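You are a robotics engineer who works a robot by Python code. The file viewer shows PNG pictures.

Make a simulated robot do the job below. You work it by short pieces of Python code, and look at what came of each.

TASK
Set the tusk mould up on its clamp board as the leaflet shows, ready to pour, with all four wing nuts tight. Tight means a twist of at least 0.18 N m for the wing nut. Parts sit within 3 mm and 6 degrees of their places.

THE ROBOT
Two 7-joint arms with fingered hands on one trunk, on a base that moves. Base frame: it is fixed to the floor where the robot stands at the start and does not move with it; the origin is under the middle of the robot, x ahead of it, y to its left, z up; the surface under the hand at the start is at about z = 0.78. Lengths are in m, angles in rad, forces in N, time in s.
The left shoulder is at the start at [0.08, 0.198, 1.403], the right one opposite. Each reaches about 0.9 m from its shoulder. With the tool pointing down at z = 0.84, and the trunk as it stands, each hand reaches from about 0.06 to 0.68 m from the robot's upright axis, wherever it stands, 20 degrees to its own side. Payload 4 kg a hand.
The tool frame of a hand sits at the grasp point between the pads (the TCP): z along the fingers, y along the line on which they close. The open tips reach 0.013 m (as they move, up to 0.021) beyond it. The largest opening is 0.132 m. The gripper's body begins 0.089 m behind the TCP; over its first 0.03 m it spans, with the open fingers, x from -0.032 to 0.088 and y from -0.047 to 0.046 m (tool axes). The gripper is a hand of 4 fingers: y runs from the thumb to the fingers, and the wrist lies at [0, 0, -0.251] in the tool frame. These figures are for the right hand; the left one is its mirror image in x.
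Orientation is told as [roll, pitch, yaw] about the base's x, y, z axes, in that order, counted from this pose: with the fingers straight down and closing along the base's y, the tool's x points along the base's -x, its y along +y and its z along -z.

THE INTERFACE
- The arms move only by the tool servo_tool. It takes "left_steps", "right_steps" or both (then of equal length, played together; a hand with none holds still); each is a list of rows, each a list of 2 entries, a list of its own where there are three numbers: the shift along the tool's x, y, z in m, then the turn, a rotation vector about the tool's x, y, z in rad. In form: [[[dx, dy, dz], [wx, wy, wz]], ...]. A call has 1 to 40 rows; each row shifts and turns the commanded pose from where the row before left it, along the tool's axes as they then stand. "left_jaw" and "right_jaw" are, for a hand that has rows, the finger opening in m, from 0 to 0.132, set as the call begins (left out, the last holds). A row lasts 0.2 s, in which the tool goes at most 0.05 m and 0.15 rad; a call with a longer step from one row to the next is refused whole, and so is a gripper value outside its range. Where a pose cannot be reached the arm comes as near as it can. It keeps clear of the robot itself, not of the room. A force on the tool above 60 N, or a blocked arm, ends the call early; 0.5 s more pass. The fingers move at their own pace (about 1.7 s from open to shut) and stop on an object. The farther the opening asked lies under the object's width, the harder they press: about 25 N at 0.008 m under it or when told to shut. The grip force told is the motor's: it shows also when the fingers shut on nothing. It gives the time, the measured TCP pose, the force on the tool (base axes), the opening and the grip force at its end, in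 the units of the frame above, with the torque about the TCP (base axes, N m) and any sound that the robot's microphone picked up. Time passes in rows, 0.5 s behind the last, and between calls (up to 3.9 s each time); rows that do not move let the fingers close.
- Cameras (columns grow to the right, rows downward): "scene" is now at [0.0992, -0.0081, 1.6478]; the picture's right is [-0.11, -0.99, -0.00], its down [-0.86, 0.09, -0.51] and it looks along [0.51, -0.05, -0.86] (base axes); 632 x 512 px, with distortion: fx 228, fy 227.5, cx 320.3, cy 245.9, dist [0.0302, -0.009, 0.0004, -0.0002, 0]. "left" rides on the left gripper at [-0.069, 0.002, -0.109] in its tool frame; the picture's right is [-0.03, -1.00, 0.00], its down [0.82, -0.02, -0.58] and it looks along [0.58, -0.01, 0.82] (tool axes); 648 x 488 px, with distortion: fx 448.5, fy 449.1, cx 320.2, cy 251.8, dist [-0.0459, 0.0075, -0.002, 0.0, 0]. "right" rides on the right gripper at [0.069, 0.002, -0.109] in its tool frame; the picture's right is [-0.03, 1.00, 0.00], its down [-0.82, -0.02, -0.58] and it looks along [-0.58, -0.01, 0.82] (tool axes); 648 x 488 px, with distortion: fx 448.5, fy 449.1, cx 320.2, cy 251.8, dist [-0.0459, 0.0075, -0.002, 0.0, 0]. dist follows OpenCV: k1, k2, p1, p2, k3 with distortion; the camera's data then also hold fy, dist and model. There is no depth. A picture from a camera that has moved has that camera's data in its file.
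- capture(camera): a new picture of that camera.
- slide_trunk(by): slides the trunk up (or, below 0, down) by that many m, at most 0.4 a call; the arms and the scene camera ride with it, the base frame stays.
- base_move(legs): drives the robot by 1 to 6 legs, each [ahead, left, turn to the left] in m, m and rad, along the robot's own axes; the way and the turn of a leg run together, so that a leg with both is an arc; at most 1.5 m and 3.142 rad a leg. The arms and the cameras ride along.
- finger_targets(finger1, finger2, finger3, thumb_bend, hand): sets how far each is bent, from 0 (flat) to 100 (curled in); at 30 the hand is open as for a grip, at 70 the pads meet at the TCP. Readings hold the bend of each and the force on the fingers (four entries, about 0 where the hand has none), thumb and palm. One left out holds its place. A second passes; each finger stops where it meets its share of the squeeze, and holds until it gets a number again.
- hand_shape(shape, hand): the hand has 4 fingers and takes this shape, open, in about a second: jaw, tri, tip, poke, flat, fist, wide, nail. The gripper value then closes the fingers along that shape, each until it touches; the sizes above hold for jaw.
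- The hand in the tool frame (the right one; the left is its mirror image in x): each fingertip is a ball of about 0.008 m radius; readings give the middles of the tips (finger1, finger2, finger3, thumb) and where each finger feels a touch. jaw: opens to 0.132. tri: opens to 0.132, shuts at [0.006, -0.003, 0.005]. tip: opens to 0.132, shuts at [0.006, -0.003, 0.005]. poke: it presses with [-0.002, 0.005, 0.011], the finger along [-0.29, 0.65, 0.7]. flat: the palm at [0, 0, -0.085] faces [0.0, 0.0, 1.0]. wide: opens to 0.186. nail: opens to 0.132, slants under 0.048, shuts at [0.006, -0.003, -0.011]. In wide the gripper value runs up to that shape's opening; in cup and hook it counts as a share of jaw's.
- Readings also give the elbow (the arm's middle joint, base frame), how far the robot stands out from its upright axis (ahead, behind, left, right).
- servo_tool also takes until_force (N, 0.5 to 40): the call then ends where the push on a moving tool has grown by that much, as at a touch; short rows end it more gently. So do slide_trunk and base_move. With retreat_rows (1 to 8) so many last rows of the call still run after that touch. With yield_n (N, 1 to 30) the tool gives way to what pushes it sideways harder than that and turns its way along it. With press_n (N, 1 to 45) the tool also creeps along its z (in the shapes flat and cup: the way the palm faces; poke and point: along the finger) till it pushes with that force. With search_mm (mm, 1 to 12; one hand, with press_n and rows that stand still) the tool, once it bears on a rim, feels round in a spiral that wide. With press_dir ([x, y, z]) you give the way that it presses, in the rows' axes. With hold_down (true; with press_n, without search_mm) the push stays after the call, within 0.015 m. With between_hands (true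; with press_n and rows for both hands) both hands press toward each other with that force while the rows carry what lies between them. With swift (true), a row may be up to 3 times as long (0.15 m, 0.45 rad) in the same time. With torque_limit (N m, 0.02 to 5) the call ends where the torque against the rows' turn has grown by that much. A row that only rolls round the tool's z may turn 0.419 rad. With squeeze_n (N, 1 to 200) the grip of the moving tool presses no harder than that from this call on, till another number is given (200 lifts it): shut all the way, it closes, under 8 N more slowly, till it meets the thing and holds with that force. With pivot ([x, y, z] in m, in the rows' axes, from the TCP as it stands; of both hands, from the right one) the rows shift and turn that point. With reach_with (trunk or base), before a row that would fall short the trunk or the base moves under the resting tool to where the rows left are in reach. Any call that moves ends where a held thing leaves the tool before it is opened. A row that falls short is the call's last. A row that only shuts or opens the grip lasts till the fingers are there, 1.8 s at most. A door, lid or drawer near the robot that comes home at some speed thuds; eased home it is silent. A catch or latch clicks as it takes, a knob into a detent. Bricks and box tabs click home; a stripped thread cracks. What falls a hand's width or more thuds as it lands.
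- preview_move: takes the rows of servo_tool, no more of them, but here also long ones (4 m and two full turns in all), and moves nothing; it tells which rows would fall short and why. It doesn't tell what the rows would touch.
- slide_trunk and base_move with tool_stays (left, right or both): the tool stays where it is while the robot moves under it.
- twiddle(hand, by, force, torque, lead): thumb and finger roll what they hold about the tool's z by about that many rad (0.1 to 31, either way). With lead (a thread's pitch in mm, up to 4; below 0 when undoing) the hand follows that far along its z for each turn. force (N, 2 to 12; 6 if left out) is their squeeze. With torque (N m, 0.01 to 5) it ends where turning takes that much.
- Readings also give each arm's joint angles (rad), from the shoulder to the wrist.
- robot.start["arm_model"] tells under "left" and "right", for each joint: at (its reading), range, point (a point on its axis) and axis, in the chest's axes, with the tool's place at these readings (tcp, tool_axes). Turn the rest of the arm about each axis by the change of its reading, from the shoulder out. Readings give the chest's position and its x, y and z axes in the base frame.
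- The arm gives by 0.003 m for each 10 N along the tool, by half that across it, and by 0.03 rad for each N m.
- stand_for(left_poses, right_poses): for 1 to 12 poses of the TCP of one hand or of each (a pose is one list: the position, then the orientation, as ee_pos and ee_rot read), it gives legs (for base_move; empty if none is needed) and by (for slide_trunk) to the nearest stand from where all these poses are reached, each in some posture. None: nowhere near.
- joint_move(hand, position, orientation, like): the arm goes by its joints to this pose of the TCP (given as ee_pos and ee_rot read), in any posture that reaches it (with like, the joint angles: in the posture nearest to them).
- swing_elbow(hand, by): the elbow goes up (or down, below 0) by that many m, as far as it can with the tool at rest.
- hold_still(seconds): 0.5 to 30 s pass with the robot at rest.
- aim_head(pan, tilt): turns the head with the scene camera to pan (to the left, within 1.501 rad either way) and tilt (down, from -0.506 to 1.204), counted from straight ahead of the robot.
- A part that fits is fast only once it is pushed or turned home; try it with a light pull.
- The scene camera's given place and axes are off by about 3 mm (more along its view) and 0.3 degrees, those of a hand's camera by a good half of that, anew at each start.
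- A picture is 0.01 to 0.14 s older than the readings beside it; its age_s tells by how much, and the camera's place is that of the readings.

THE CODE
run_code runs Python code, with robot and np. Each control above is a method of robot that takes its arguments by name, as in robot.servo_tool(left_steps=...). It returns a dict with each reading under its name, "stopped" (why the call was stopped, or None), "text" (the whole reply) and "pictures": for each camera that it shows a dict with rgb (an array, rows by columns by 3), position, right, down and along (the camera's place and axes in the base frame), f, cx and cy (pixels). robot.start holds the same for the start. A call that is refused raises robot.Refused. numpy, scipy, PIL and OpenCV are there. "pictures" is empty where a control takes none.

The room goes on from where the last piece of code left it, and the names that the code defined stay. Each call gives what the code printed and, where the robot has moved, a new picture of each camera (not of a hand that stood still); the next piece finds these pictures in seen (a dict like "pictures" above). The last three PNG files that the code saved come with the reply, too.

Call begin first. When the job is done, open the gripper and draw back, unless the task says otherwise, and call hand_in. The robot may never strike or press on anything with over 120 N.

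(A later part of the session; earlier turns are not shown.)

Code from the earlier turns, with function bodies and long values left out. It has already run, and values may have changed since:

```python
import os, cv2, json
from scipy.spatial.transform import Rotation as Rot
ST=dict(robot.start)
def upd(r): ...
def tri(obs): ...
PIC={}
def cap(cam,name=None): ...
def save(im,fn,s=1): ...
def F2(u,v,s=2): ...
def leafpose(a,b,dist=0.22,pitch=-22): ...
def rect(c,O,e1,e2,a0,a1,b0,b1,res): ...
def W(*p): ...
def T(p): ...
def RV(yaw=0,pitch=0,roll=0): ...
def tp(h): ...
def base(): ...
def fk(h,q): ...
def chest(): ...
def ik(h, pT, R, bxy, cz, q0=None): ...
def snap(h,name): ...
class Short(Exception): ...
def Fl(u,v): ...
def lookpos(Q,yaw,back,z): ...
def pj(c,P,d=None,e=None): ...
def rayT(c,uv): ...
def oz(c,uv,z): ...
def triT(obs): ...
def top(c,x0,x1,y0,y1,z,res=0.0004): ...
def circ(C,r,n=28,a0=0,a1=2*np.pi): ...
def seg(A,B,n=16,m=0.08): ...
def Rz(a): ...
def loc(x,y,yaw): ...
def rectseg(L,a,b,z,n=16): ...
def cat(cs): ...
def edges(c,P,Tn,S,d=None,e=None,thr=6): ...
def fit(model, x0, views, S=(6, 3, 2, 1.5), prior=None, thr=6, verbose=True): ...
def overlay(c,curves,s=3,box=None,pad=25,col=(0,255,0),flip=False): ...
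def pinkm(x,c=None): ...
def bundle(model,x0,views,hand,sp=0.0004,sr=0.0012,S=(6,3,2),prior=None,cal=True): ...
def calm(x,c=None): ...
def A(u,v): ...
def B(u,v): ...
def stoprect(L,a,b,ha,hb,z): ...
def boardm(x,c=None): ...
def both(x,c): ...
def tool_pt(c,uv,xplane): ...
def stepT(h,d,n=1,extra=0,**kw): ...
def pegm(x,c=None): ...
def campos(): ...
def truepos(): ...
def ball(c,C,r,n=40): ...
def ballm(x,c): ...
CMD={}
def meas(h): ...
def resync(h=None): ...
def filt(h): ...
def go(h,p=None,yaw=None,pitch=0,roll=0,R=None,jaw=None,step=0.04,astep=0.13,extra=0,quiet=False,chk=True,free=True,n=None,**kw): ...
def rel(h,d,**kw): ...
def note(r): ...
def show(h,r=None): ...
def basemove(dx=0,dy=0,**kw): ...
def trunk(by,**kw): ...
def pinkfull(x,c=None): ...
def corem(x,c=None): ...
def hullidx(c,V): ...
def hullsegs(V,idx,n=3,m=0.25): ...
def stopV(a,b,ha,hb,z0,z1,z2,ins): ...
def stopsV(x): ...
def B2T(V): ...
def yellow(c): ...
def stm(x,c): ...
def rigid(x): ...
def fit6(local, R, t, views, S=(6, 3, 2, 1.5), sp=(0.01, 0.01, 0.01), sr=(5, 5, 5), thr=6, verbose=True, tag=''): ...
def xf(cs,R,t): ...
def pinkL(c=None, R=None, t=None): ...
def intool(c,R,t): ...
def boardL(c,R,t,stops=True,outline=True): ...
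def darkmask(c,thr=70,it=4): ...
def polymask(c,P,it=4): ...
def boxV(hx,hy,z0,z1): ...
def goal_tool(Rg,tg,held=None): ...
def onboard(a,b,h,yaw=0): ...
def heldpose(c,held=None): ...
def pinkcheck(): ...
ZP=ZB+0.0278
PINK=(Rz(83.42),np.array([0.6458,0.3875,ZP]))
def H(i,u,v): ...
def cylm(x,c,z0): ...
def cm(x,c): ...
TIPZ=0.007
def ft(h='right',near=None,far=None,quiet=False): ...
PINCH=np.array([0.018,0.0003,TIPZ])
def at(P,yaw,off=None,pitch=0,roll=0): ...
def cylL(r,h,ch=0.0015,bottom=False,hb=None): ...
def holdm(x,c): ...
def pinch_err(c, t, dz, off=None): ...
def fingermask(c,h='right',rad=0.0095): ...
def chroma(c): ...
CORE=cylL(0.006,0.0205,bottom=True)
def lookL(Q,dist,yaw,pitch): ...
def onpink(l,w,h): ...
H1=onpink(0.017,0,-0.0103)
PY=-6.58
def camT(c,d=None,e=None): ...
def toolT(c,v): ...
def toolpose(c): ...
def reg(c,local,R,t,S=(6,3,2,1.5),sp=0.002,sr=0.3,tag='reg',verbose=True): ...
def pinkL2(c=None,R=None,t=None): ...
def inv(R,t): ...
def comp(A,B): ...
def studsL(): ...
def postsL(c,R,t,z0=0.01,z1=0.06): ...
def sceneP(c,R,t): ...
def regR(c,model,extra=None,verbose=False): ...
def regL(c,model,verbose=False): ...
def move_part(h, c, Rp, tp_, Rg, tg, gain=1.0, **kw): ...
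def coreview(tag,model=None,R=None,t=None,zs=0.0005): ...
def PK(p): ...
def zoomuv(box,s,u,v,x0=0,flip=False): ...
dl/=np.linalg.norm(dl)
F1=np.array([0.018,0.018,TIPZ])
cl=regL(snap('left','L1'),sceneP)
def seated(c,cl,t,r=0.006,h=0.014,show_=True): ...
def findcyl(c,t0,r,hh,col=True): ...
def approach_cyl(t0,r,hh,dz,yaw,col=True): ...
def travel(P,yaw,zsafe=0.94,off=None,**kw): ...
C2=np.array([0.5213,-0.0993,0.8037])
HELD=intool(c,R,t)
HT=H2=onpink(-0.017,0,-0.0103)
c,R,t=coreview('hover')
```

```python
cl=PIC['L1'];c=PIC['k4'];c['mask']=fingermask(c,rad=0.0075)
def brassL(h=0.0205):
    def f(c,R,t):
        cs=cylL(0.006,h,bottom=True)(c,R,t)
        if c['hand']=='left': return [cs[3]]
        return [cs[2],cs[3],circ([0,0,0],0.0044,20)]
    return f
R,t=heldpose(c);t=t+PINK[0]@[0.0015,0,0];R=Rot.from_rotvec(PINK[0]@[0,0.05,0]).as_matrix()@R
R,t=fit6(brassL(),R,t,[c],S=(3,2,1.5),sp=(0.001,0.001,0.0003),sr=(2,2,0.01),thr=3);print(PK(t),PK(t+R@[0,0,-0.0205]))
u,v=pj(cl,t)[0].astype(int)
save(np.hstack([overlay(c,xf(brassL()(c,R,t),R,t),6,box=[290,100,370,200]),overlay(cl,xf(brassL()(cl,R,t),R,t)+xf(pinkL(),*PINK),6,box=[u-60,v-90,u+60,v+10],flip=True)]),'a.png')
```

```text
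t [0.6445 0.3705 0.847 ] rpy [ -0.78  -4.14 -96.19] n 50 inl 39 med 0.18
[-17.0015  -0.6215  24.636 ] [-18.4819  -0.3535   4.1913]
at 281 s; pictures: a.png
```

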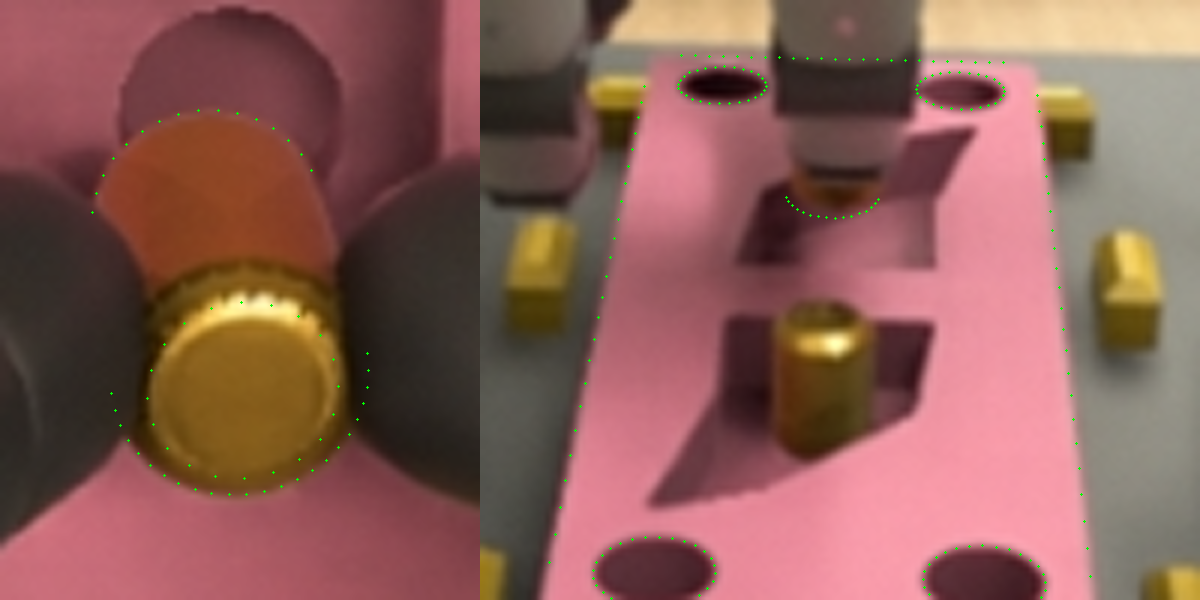

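```python
HELD=intool(c,R,t)
def upright(R,g=1.0): return Rot.from_rotvec(np.cross(R[:,2],[0,0,1])*g).as_matrix()@R
def coreview(tag):
    cl=regL(snap('left','L1'),sceneP);c=regR(snap('right','k4'),sceneP);c['mask']=fingermask(c,rad=0.0075)
    R,t=heldpose(c);m=brassL()
    R,t=fit6(m,R,t,[c],S=(2,1.5),sp=(0.0005,0.0005,0.0001),sr=(1,1,0.01),thr=3,verbose=False)
    bot=t+R@[0,0,-0.0205];print(tag,'top',PK(t),'bottom',PK(bot))
    u,v=pj(cl,t)[0].astype(int)
    save(np.hstack([overlay(c,xf(m(c,R,t),R,t)+[circ(HT,0.0064,16)],5,box=[280,95,380,195]),overlay(cl,xf(m(cl,R,t),R,t),8,box=[u-35,v-52,u+35,v+10],flip=True)[:500].repeat(1,0) if False else cv2.resize(overlay(cl,xf(m(cl,R,t),R,t),8,box=[u-35,v-52,u+35,v+10],flip=True),(564,500))]),'a.png')
    return c,R,t
move_part('right',c,R,t+R@[0,0,-0.0205],upright(R),H2+[0,0,0.0065],step=0.003)
c,R,t=coreview('low')
```

```text
low top [-15.4945   0.7989  16.7035] bottom [-15.5417   0.8491  -3.7964]
at 282 s; pictures: scene, right, a.png
```

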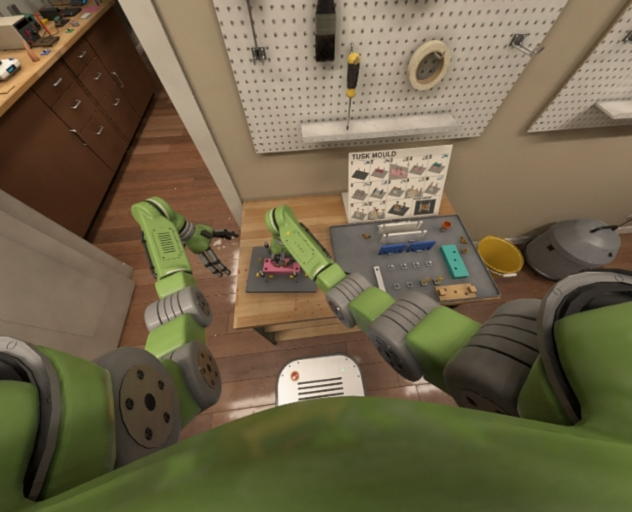

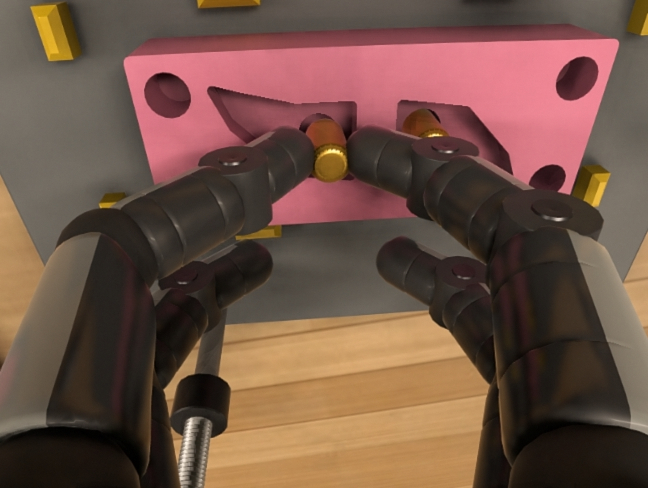

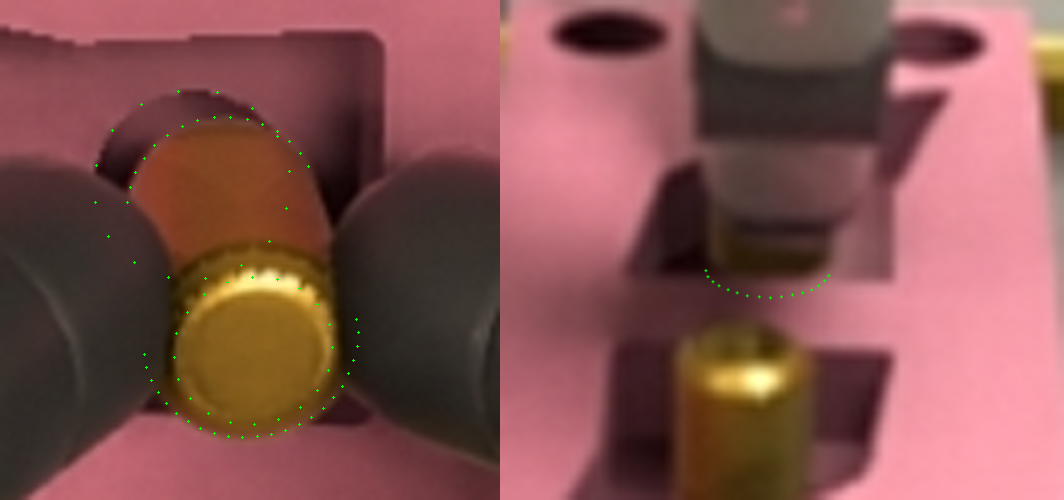

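```python
rel('right',PINK[0]@[-0.0014,-0.001,-0.001],extra=2,quiet=True)
c,R,t=coreview('low')
e=H2-(t+R@[0,0,-0.0205]);e[2]=0
if abs(e).max()>0.0005: rel('right',e*0.7,extra=2,quiet=True);c,R,t=coreview('low')
r=rel('right',[0,0,-0.008],step=0.0007,until_force=4,chk=False,free=False);print(r.get('right_touch'))
c,R,t=coreview('touch')
```

```text
low top [-17.4054  -1.2762  15.8929] bottom [-17.4303  -1.2443  -4.6071]
low top [-17.5122  -0.0299  15.5884] bottom [-17.5742  -0.0052  -4.9115]
r t=287 [0.6616 0.3686 0.8379] [ 4.2 -0.5 -6.6] F [-1.5  2.1  1.2] M [-0.    0.01 -0.05] w 0.0091 g 3.9 [2.4, 0.0, 0.0, 4.7] stopped in row 12 (right hand): the force on the tool changed by as much as was asked; the
[[0.0171, 0.0036, 0.0061], None, None, [0.0143, -0.0121, 0.0097]]
touch top [-13.9262  -0.2386  10.8902] bottom [-13.996   -0.0255  -9.6086]
at 287 s; pictures: scene, right, a.png
```

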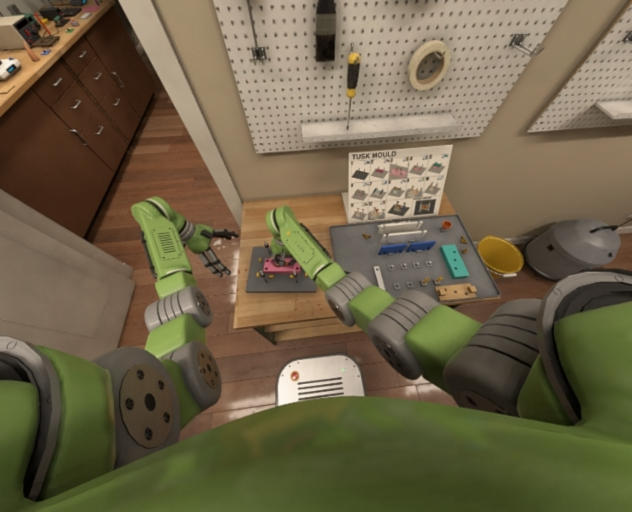

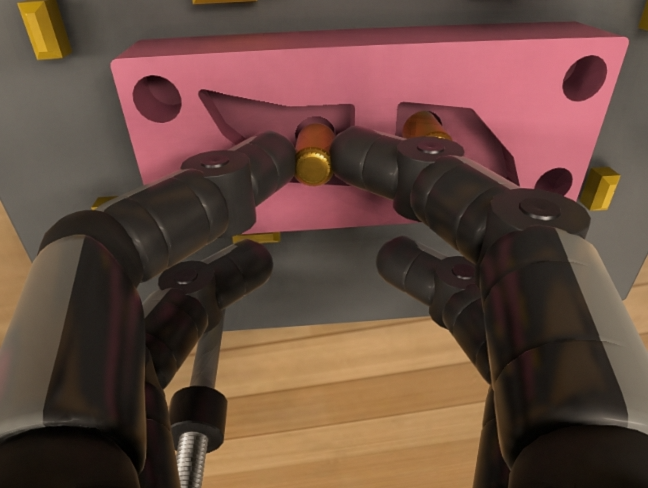

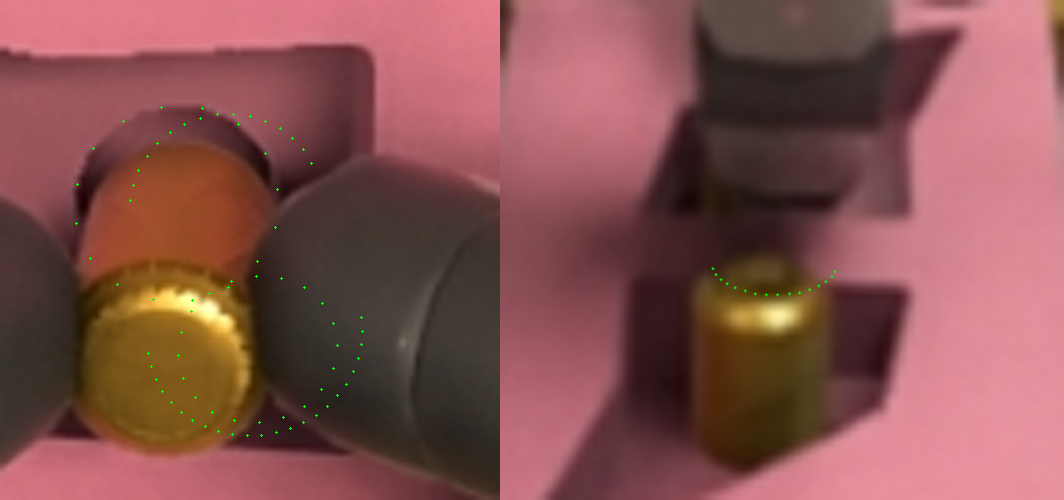

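```python
c=PIC['k4'];c['mask']=fingermask(c,rad=0.0075)
def hand_fit(c,uvtop,uvbot,ztop,h=0.0205,m=None):
    t=oz(c,uvtop,ztop);b=oz(c,uvbot,ztop-h);R=Rot.from_rotvec(np.cross([0,0,1],(t-b)/np.linalg.norm(t-b))).as_matrix();return R,t
box=[280,95,380,195]
R,t=hand_fit(c,zoomuv(box,5,163,372),zoomuv(box,5,181,228),ZP+0.0115)
m=brassL();R,t=fit6(m,R,t,[c],S=(2,1.5),sp=(0.0005,0.0005,0.0001),sr=(1,1,0.01),thr=3);print(PK(t),PK(t+R@[0,0,-0.0205]),PK(toolT(c,PINCH)),ST['right_fingertips'])
save(overlay(c,xf(m(c,R,t),R,t)+[circ(HT,0.0064,16)],5,box=box),'a.png')
```

```text
t [0.6443 0.3685 0.8339] rpy [ 6.49 -2.72 -0.05] n 50 inl 37 med 0.35
[-19.0669  -0.646   11.5014] [-16.6539  -1.342   -8.8442] [-16.4428   0.6798   8.5267] [[0.0181, 0.0098, 0.005], [-0.0178, 0.0252, 0.0054], [-0.0185, -0.0241, 0.0053], [0.0176, -0.0153, 0.006]]
at 287 s; pictures: a.png
```

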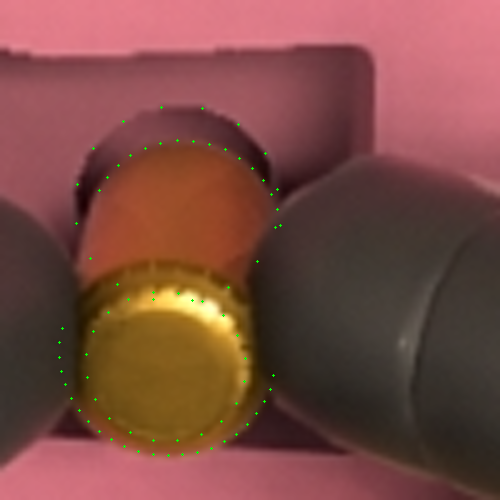

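```python
HELD=intool(c,R,t)
rel('right',[0,0,0.003],extra=3,step=0.001)
c=regR(snap('right','k4'),sceneP);c['mask']=fingermask(c,rad=0.0075)
def autotop(c,uv0,rad=45):
    # centre of the yellow top disc
    im=c['rgb'].astype(float);u,v=np.round(uv0).astype(int);s=im[v-rad:v+rad,u-rad:u+rad]
    m=((s[...,1]>0.68*s[...,0])&(s[...,2]<0.5*s[...,1])&(s[...,1]>75)).astype(np.uint8)
    d=cv2.distanceTransform(m,cv2.DIST_L2,5);w=np.clip(d-d.max()+2,0,None);yy,xx=np.mgrid[:2*rad,:2*rad]
    return np.array([(w*xx).sum()/w.sum()+u-rad,(w*yy).sum()/w.sum()+v-rad])
print(autotop(c,(322,165)),ST['right_fingertips'])
R,t=heldpose(c);save(overlay(c,xf(m(c,R,t),R,t)+[circ(HT,0.0064,16)],5,box=box),'a.png')
```

```text
r t=288 [0.661  0.3667 0.8419] [ 4.2 -0.6 -6.5] F [ 0.4  0.6 -0.7] M [-0.01  0.03  0.01] w 0.0089 g 2.1 [2.6, 0.0, 0.0, 2.6] 
[314.9821 167.6678] [[0.0181, 0.0098, 0.005], [-0.0178, 0.0252, 0.0054], [-0.0185, -0.0241, 0.0053], [0.0185, -0.0139, 0.0059]]
at 288 s; pictures: scene, right, a.png
```

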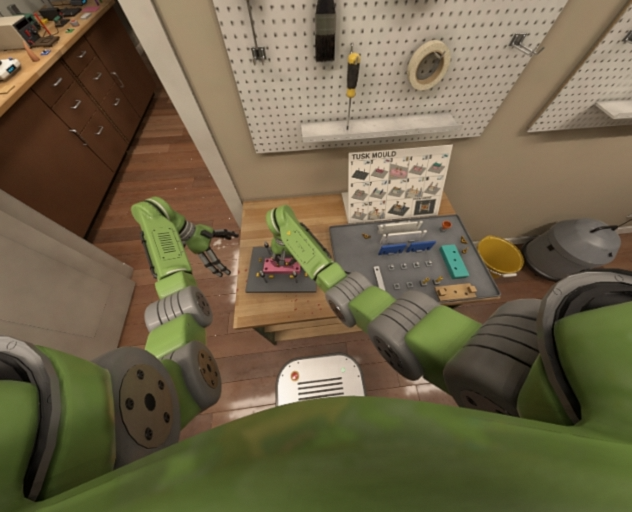

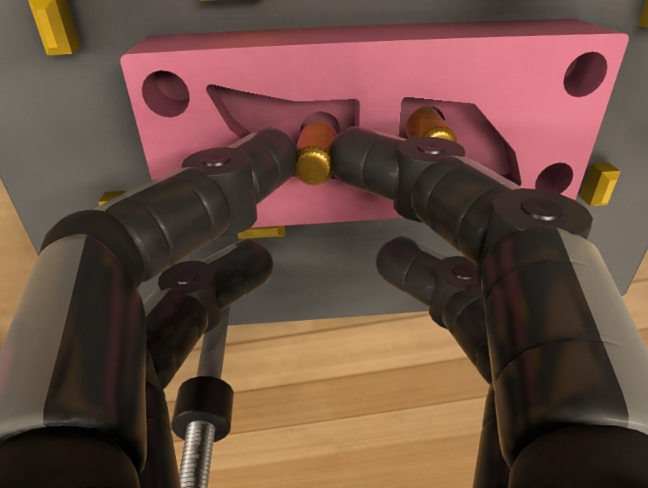

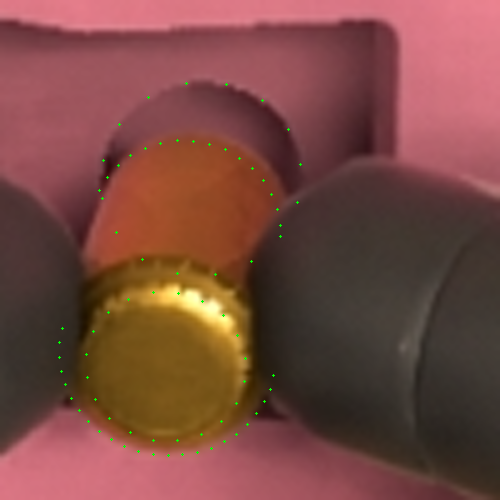

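```python
R,t=fit6(m,R,t,[c],S=(3,2,1.5),sp=(0.0005,0.0005,0.0001),sr=(2,2,0.01),thr=3);print(PK(t),PK(t+R@[0,0,-0.0205]));HELD=intool(c,R,t)
move_part('right',c,R,t+R@[0,0,-0.0205],upright(R),H2+[0,0,0.005],step=0.002,astep=0.04)
for i in range(3):
    c,R,t=coreview('low');e=H2+[0,0,0.0032]-(t+R@[0,0,-0.0205]);print(ST['right_finger forces'],PK(toolT(c,PINCH)))
    if abs(e[:2]).max()<0.0006 and abs(e[2])<0.0007 or i==2: break
    rel('right',e*0.75,extra=2,quiet=True)
```

```text
t [0.6441 0.3667 0.8369] rpy [ 7.88 -2.97 -0.09] n 50 inl 39 med 0.21
[-20.8812  -0.6493  14.5427] [-17.9682  -1.3774  -5.7362]
low top [-16.9391   1.2161  14.0573] bottom [-16.7214   1.4524  -6.4402]
[2.6, 0.0, 0.0, 0.0, 2.6, 0.0] [-14.7559   2.4643  10.7427]
low top [-16.6899   0.1576  14.1164] bottom [-16.503    0.4395  -6.3808]
[2.6, 0.0, 0.0, 0.1, 2.5, 0.0] [-14.4915   1.3163  10.8107]
low top [-16.3832   0.0517  13.1352] bottom [-16.2413   0.2701  -7.3632]
[2.7, 0.0, 0.0, 0.0, 2.6, 0.0] [-14.1895   1.2177   9.8289]
at 291 s; pictures: scene, right, a.png
```

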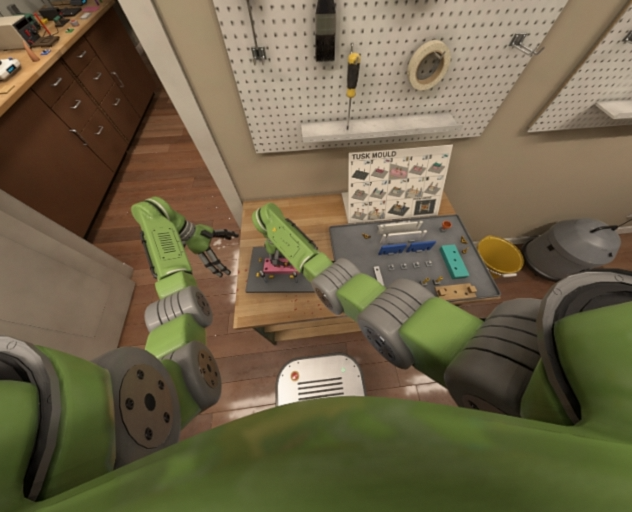

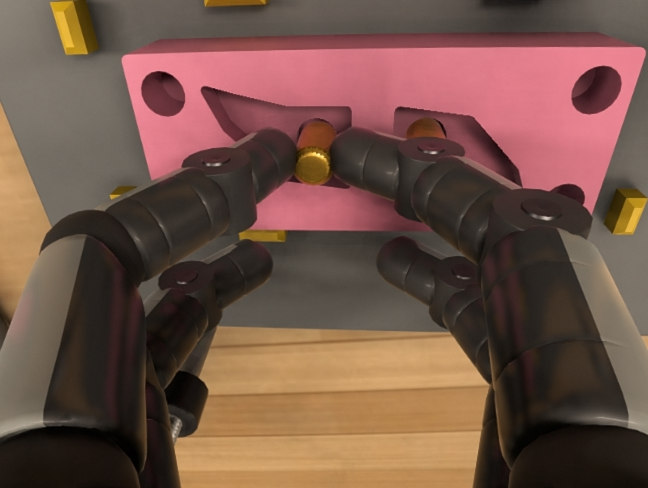

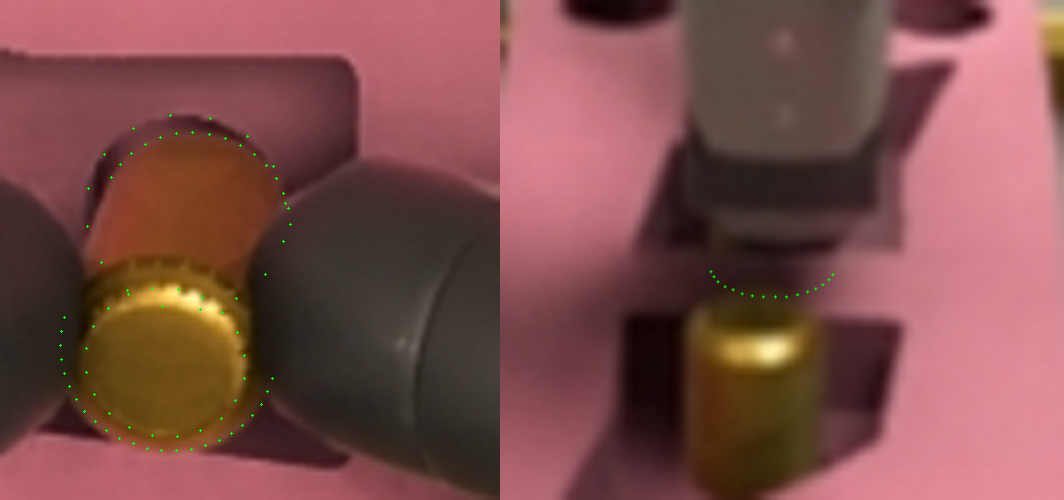

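```python
rel('right',PINK[0]@[-0.0007,0,0],extra=2,quiet=True);c,R,t=coreview('low');b=ST['right_bend'];print(b)
r=upd(robot.finger_targets(hand='right',finger1=b[0]-1.7,thumb_bend=b[3]-1.7));print(r['right_finger forces'],r['right_bend'])
r=upd(robot.finger_targets(hand='right',finger1=b[0]-3,thumb_bend=b[3]-3));print(r['right_finger forces'],r['right_bend'])
rel('right',[0,0,0.04],step=0.006,quiet=True,extra=2)
c=regR(snap('right','k5'),sceneP);cl=regL(snap('left','L1'),sceneP)
save(seated(c,cl,H2+[0,0,0.016]),'a.png')
```

```text
low top [-17.3075  -0.0589  13.9451] bottom [-17.0306   0.1984  -6.5514]
[69.0, 60.0, 60.0, 67.0]
[0.0, 0.0, 0.1, 0.1, 0.0, 0.0] [67.0, 60.0, 60.0, 65.0]
[0.0, 0.0, 0.0, 0.0, 0.0, 0.0] [66.0, 60.0, 60.0, 64.0]
top [-16.3706   0.0988   7.6194] tilt [0.0698 5.2581]
at 296 s; pictures: scene, right, a.png
```

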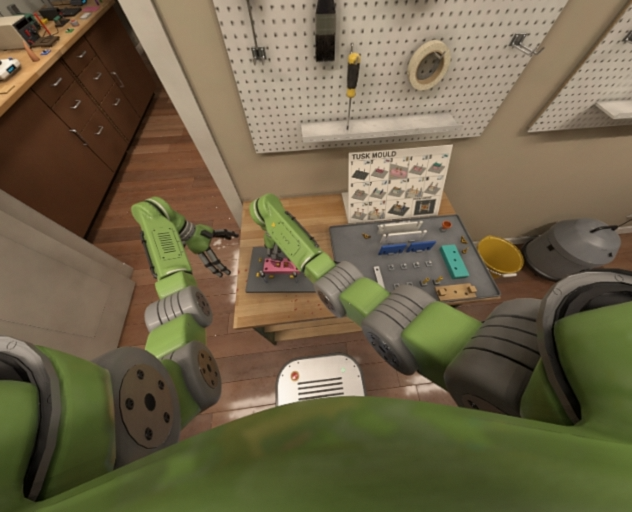

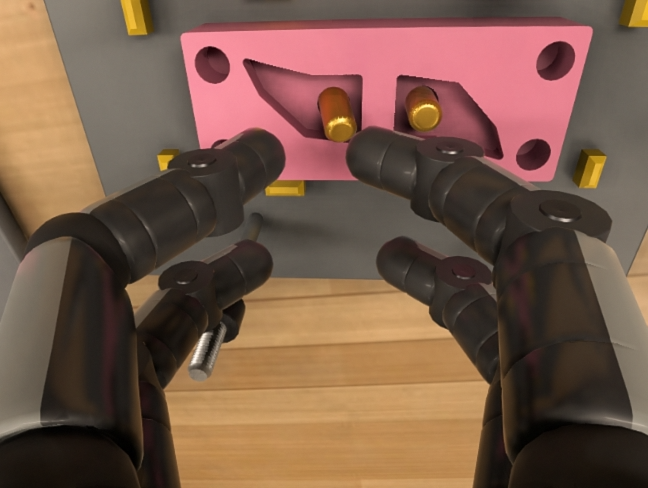

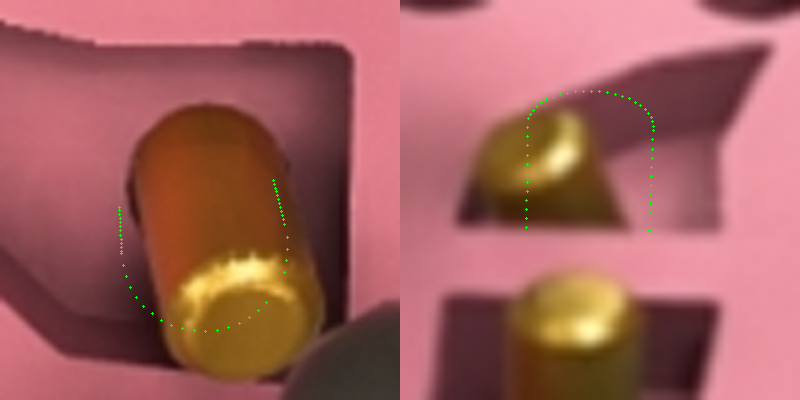

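```python
t=H2+[0,0,0.016];m_=cylL(0.006,0.014);R_,t_=fit6(m_,np.eye(3),t,[c,cl],S=(4,2,1.5),sp=(0.001,0.001,0.002),sr=(1,1,0.01),thr=3,verbose=False)
u,v=pj(cl,t_)[0].astype(int);u2,v2=pj(c,t_)[0].astype(int)
P,e=triT([(c,zoomuv([u2-40,v2-50,u2+40,v2+30],5,247,333)),(cl,zoomuv([u-25,v-35,u+25,v+15],8,522,148,400,True))]);print(PK(P),e)
dl=np.r_[(P-H2)[:2],0];dl/=np.linalg.norm(dl);print(dl)
upd(robot.finger_targets(hand='right',finger1=58,thumb_bend=58,finger2=64,finger3=58))
F2=np.array([-0.018,0.018,TIPZ]);HA=np.r_[H2[:2],ZP]
go('right',**at(HA+dl*0.025+[0,0,0.03],PY,off=F2),quiet=True,extra=1)
r=go('right',**at(HA+dl*0.025+[0,0,0.0108],PY,off=F2),step=0.002,until_force=3,chk=False,extra=2)
ims=[]
for dd in (0.017,0.014,0.012):
    r=go('right',**at(HA+dl*dd+[0,0,0.0105],PY,off=F2),step=0.001,until_force=3,chk=False,extra=2)
    c=regR(snap('right','k5'),sceneP);print(PK(toolT(c,F2)),r.get('right_touch'))
    t=H2+[0,0,0.016];u2,v2=pj(c,t)[0].astype(int);ims.append(overlay(c,xf(m_(c,np.eye(3),t),np.eye(3),t),4,box=[u2-50,v2-55,u2+50,v2+45]))
save(np.hstack(ims),'a.png')
```

```text
[-13.4867  -6.423    4.9169] [[0.0, -0.3], [0.1, 0.0]]
[0.9265 0.3762 0.    ]
r t=300 [0.6467 0.3652 0.8418] [ 0.1  0.1 -6.5] F [ 0.1  0.8 -0.7] M [ 0.05  0.03 -0.01] w 0.0435 g 0.0 [0.0, 0.0, 0.0, 0.1] 
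r t=303 [0.6405 0.361  0.8407] [ 0.1  0.1 -6.5] F [ 0.3 -0.2 -0.3] M [-0.02 -0.01  0.01] w 0.0435 g 0.1 [0.0, 0.1, 0.0, 0.1] 
[ -8.5973 -14.899   10.4676] None
r t=304 [0.6381 0.3618 0.8413] [ 0.1  0.1 -6.5] F [ 0.2 -0.1  0.6] M [0.01 0.01 0.  ] w 0.0435 g 0.1 [0.0, 0.0, 0.0, 0.0] 
[ -9.2035 -12.2749  11.7307] None
r t=306 [0.6348 0.359  0.8403] [ 0.1 -0.1 -6.5] F [0.3 0.5 1. ] M [ 0.02 -0.01 -0.01] w 0.0435 g 0.3 [0.0, 0.5, 0.1, 0.0] 
[-11.3708  -9.7538  11.1717] [None, [-0.0138, 0.0146, 0.0099], None, None]
at 306 s; pictures: scene, right, a.png
```

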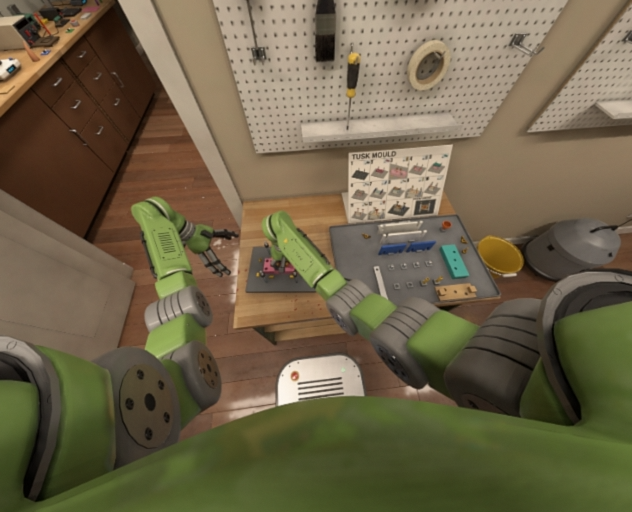

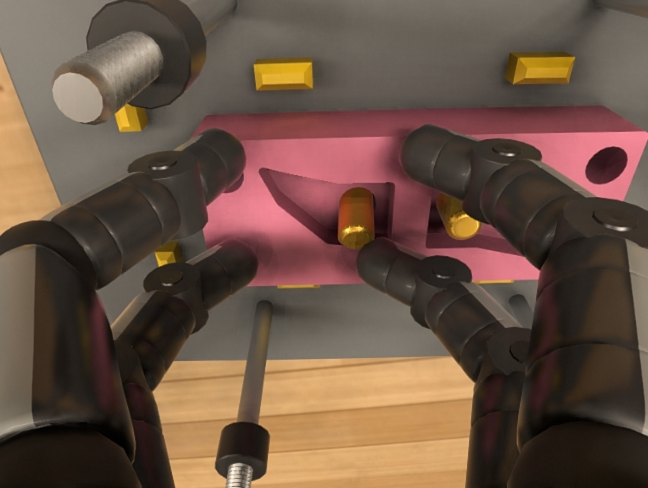

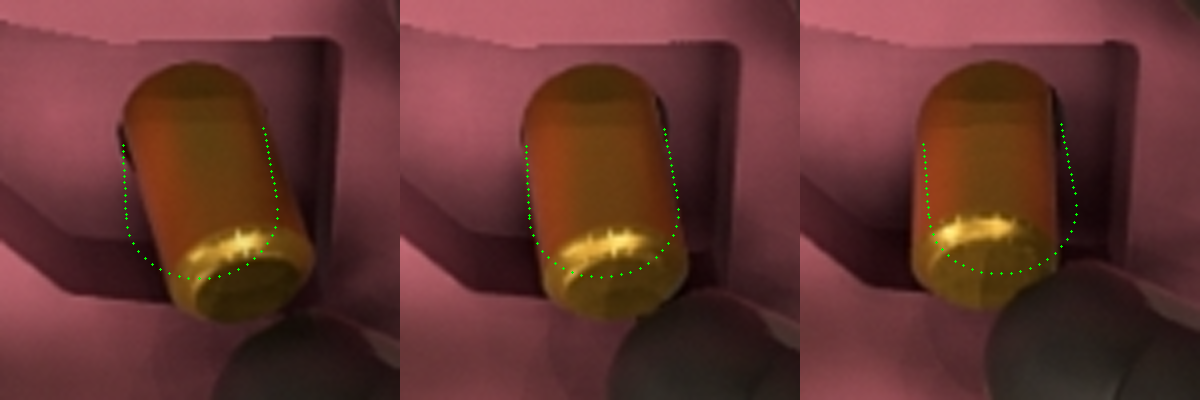

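```python
def tip_to(c,off,goal,**kw):
    kw.setdefault('until_force',3.5);kw.setdefault('step',0.001)
    r=rel('right',np.array(goal)-toolT(c,off),chk=False,extra=2,quiet=True,free=False,**kw)
    c=regR(snap('right','k5'),sceneP);print(PK(toolT(c,off)).round(1),r['right_finger forces'],r.get('right_touch'),(r['stopped'] or '')[:60]);return c
c=tip_to(c,F2,onpink(-0.011,-0.017,0.0112),step=0.002)
c=tip_to(c,F2,onpink(-0.0185,-0.018,0.0103),step=0.002)
ims=[]
for w in (-0.013,-0.0112,-0.0095):
    c=tip_to(c,F2,onpink(-0.0183,w,0.0100))
    t=H2+[0,0,0.016];u2,v2=pj(c,t)[0].astype(int);ims.append(overlay(c,xf(m_(c,np.eye(3),t),np.eye(3),t),4,box=[u2-50,v2-55,u2+50,v2+45]))
save(np.hstack(ims),'a.png')
```

```text
[-10.  -17.3  10.7] [0.1, 0.0, 0.0, 0.0, 0.0, 0.0] None 
[-18.7 -17.5   9.8] [0.0, 0.0, 0.0, 0.0, 0.0, 0.1] None 
[-18.4 -12.9  10. ] [0.0, 0.1, 0.0, 0.0, 0.1, 0.0] None 
[-18.5 -11.9  10. ] [0.1, 0.0, 0.0, 0.0, 0.0, 0.0] None 
[-18.2  -8.2   9.7] [0.0, 1.6, 0.0, 0.0, 0.0, 0.0] [None, [-0.013, 0.0189, 0.0094], None, None]
at 313 s; pictures: scene, right, a.png
```

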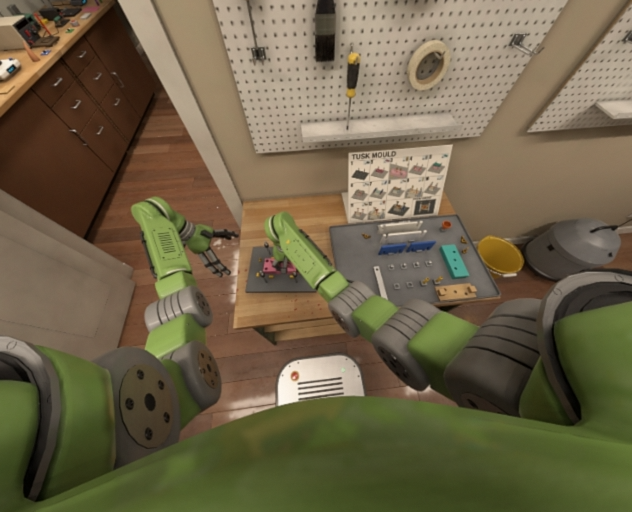

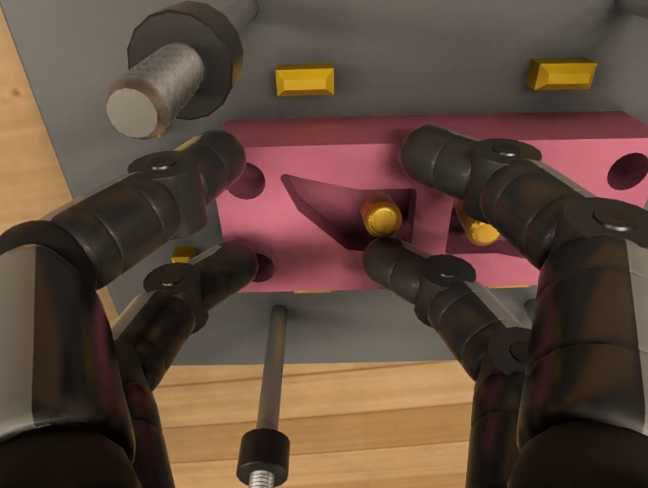

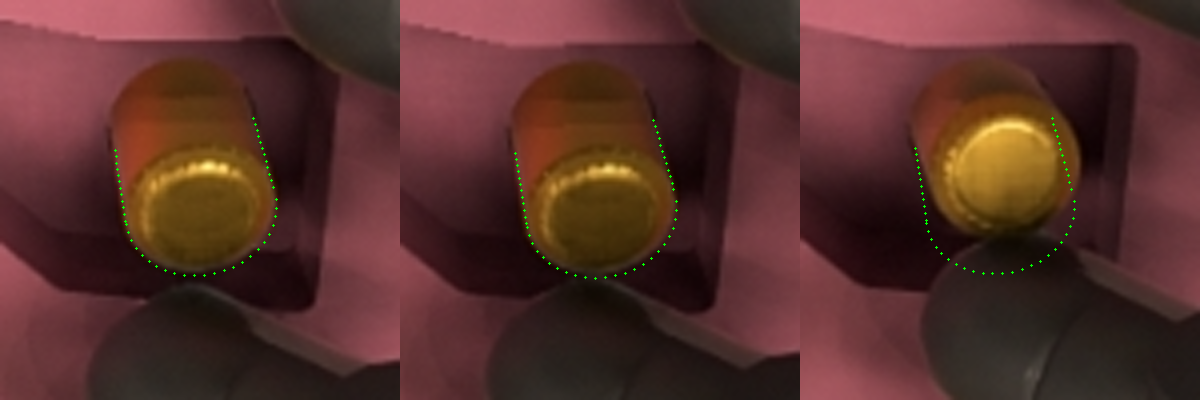

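```python
c=tip_to(c,F2,onpink(-0.0183,-0.014,0.011))
rel('right',[0,0,0.035],step=0.006,quiet=True,extra=2)
c=regR(snap('right','k5'),sceneP);cl=regL(snap('left','L1'),sceneP)
save(seated(c,cl,H2+[0,0,0.016]),'a.png')
```

```text
[-19.2 -14.3  12.1] [0.0, 0.0, 0.0, 0.0, 0.0, 0.0] None 
top [-17.4096   2.8196   6.6154] tilt [-13.1813  -0.1497]
at 316 s; pictures: scene, right, a.png
```

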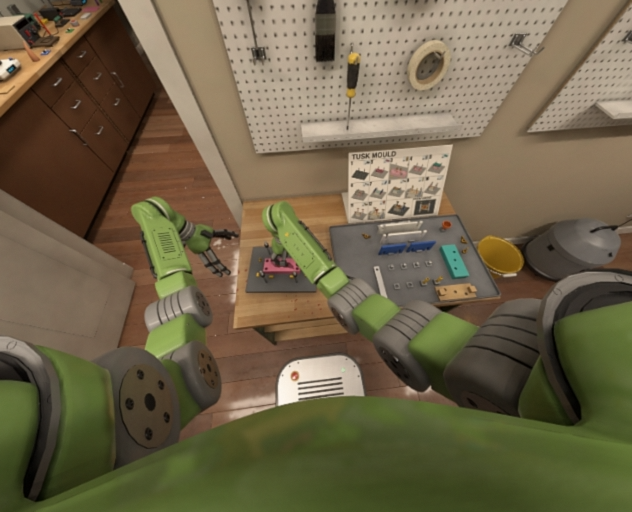

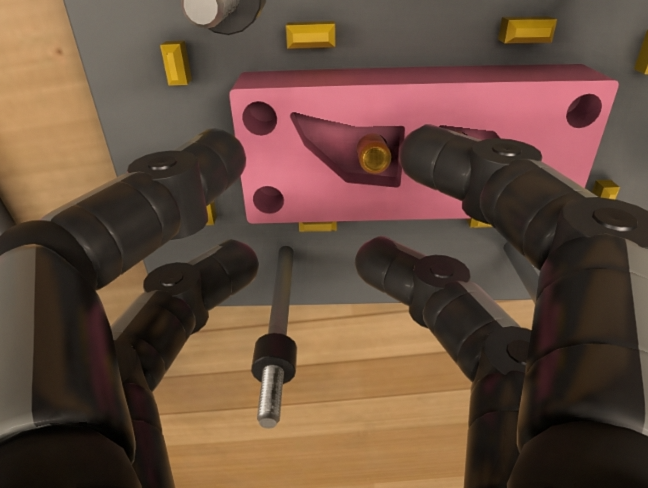

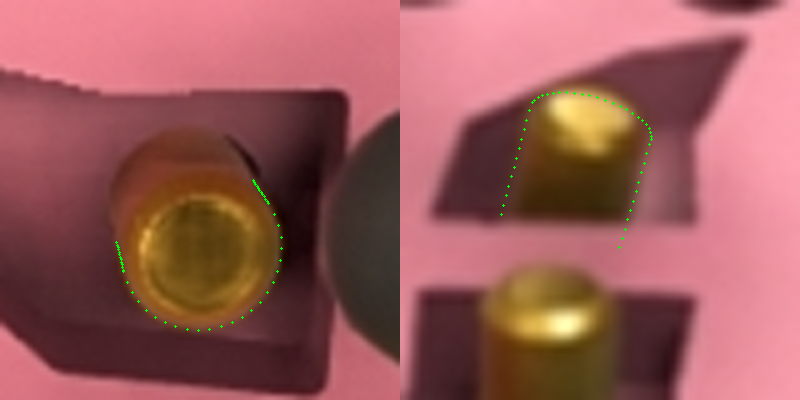

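```python
upd(robot.finger_targets(hand='right',finger1=64,thumb_bend=58,finger2=58,finger3=58))
go('right',**at(onpink(-0.0174,0.021,0.03),PY,off=F1),quiet=True,extra=2)
c=regR(snap('right','k5'),sceneP)
c=tip_to(c,F1,onpink(-0.0174,0.020,0.0105),step=0.003)
ims=[]
for w in (0.014,0.0125):
    c=tip_to(c,F1,onpink(-0.0174,w,0.0102))
    t=H2+[0,0,0.016];u2,v2=pj(c,t)[0].astype(int);ims.append(overlay(c,xf(m_(c,np.eye(3),t),np.eye(3),t),4,box=[u2-50,v2-55,u2+50,v2+45]))
save(np.hstack(ims),'a.png')
```

```text
[-17.6  20.3  11.1] [0.0, 0.1, 0.0, 0.0, 0.0, 0.0] None 
[-17.2  12.4   9.1] [0.1, 0.9, 0.7, 0.0, 0.0, 0.1] [None, [-0.0181, 0.0288, 0.0151], [-0.0212, -0.0285, 0.0147], None] 
[-17.1  12.8   9.2] [0.0, 0.0, 0.3, 0.0, 0.1, 0.1] [None, None, [-0.0209, -0.0296, 0.0154], None] stopped in row 3 (right hand): the held thing left the tool;
at 323 s; pictures: scene, right, a.png
```

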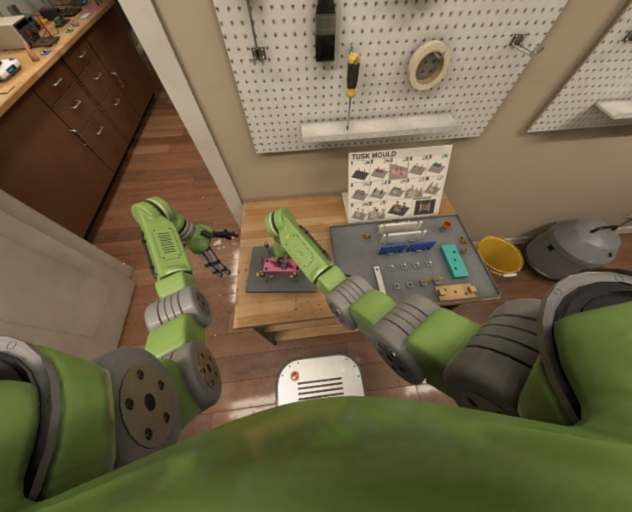

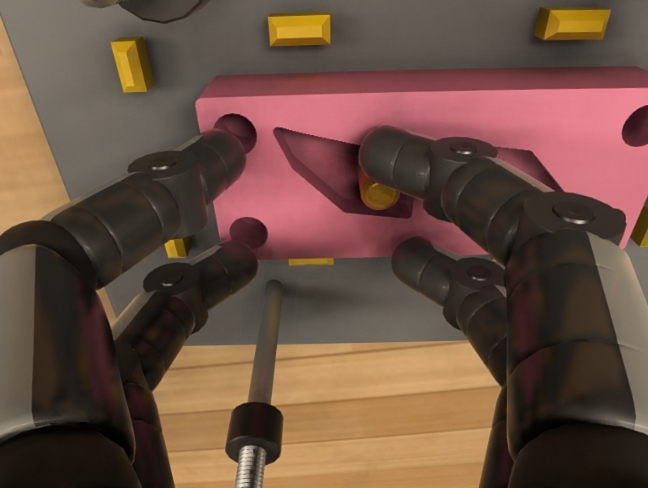

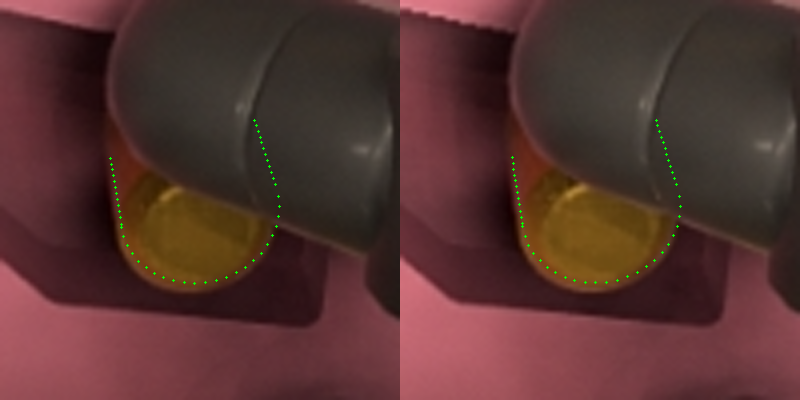

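```python
rel('right',PINK[0]@[0,0.002,0.004],quiet=True,chk=False);rel('right',[0,0,0.04],step=0.01,quiet=True,extra=2)
upd(robot.finger_targets(hand='right',finger1=50,thumb_bend=50,finger2=45,finger3=45))
c=regR(snap('right','k5'),sceneP);cl=regL(snap('left','L1'),sceneP)
save(np.hstack([seated(c,cl,H2+[0,0,0.016]),seated(c,cl,H1+[0,0,0.016])]),'b.png',0.7)
PINS=[np.array([0.6013,y,0.8056]) for y in (-0.0479,-0.0997,-0.1516,-0.2035)]
travel(PINS[0]+[0,0,0.04],0)
ft(near=63.5,far=45,quiet=True)
c,t=approach_cyl(PINS[0],0.006,0.0164,0.003,0,col=False)
save(overlay(c,xf(cylL(0.006,0.015)(c,np.eye(3),t),np.eye(3),t),4,box=[260,90,380,210]),'a.png')
```

```text
top [-17.3837  -0.0937   6.6341] tilt [-5.3988 -0.0395]
top [16.9291 -0.7736  6.4931] tilt [-0.2255  0.07  ]
top [ 0.5992 -0.0489  0.8056] err [ -2.2578   3.433  -16.0219]
top [ 0.6002 -0.0484  0.8056] err [ 0.1311 -2.3361 -0.9873]
top [ 0.6003 -0.0465  0.8056] err [ 0.4247 -1.5166 -0.3211]
top [ 0.5992 -0.0476  0.8056] err [-0.5623 -0.3286  0.401 ]
at 337 s; pictures: scene, right, b.png, a.png
```

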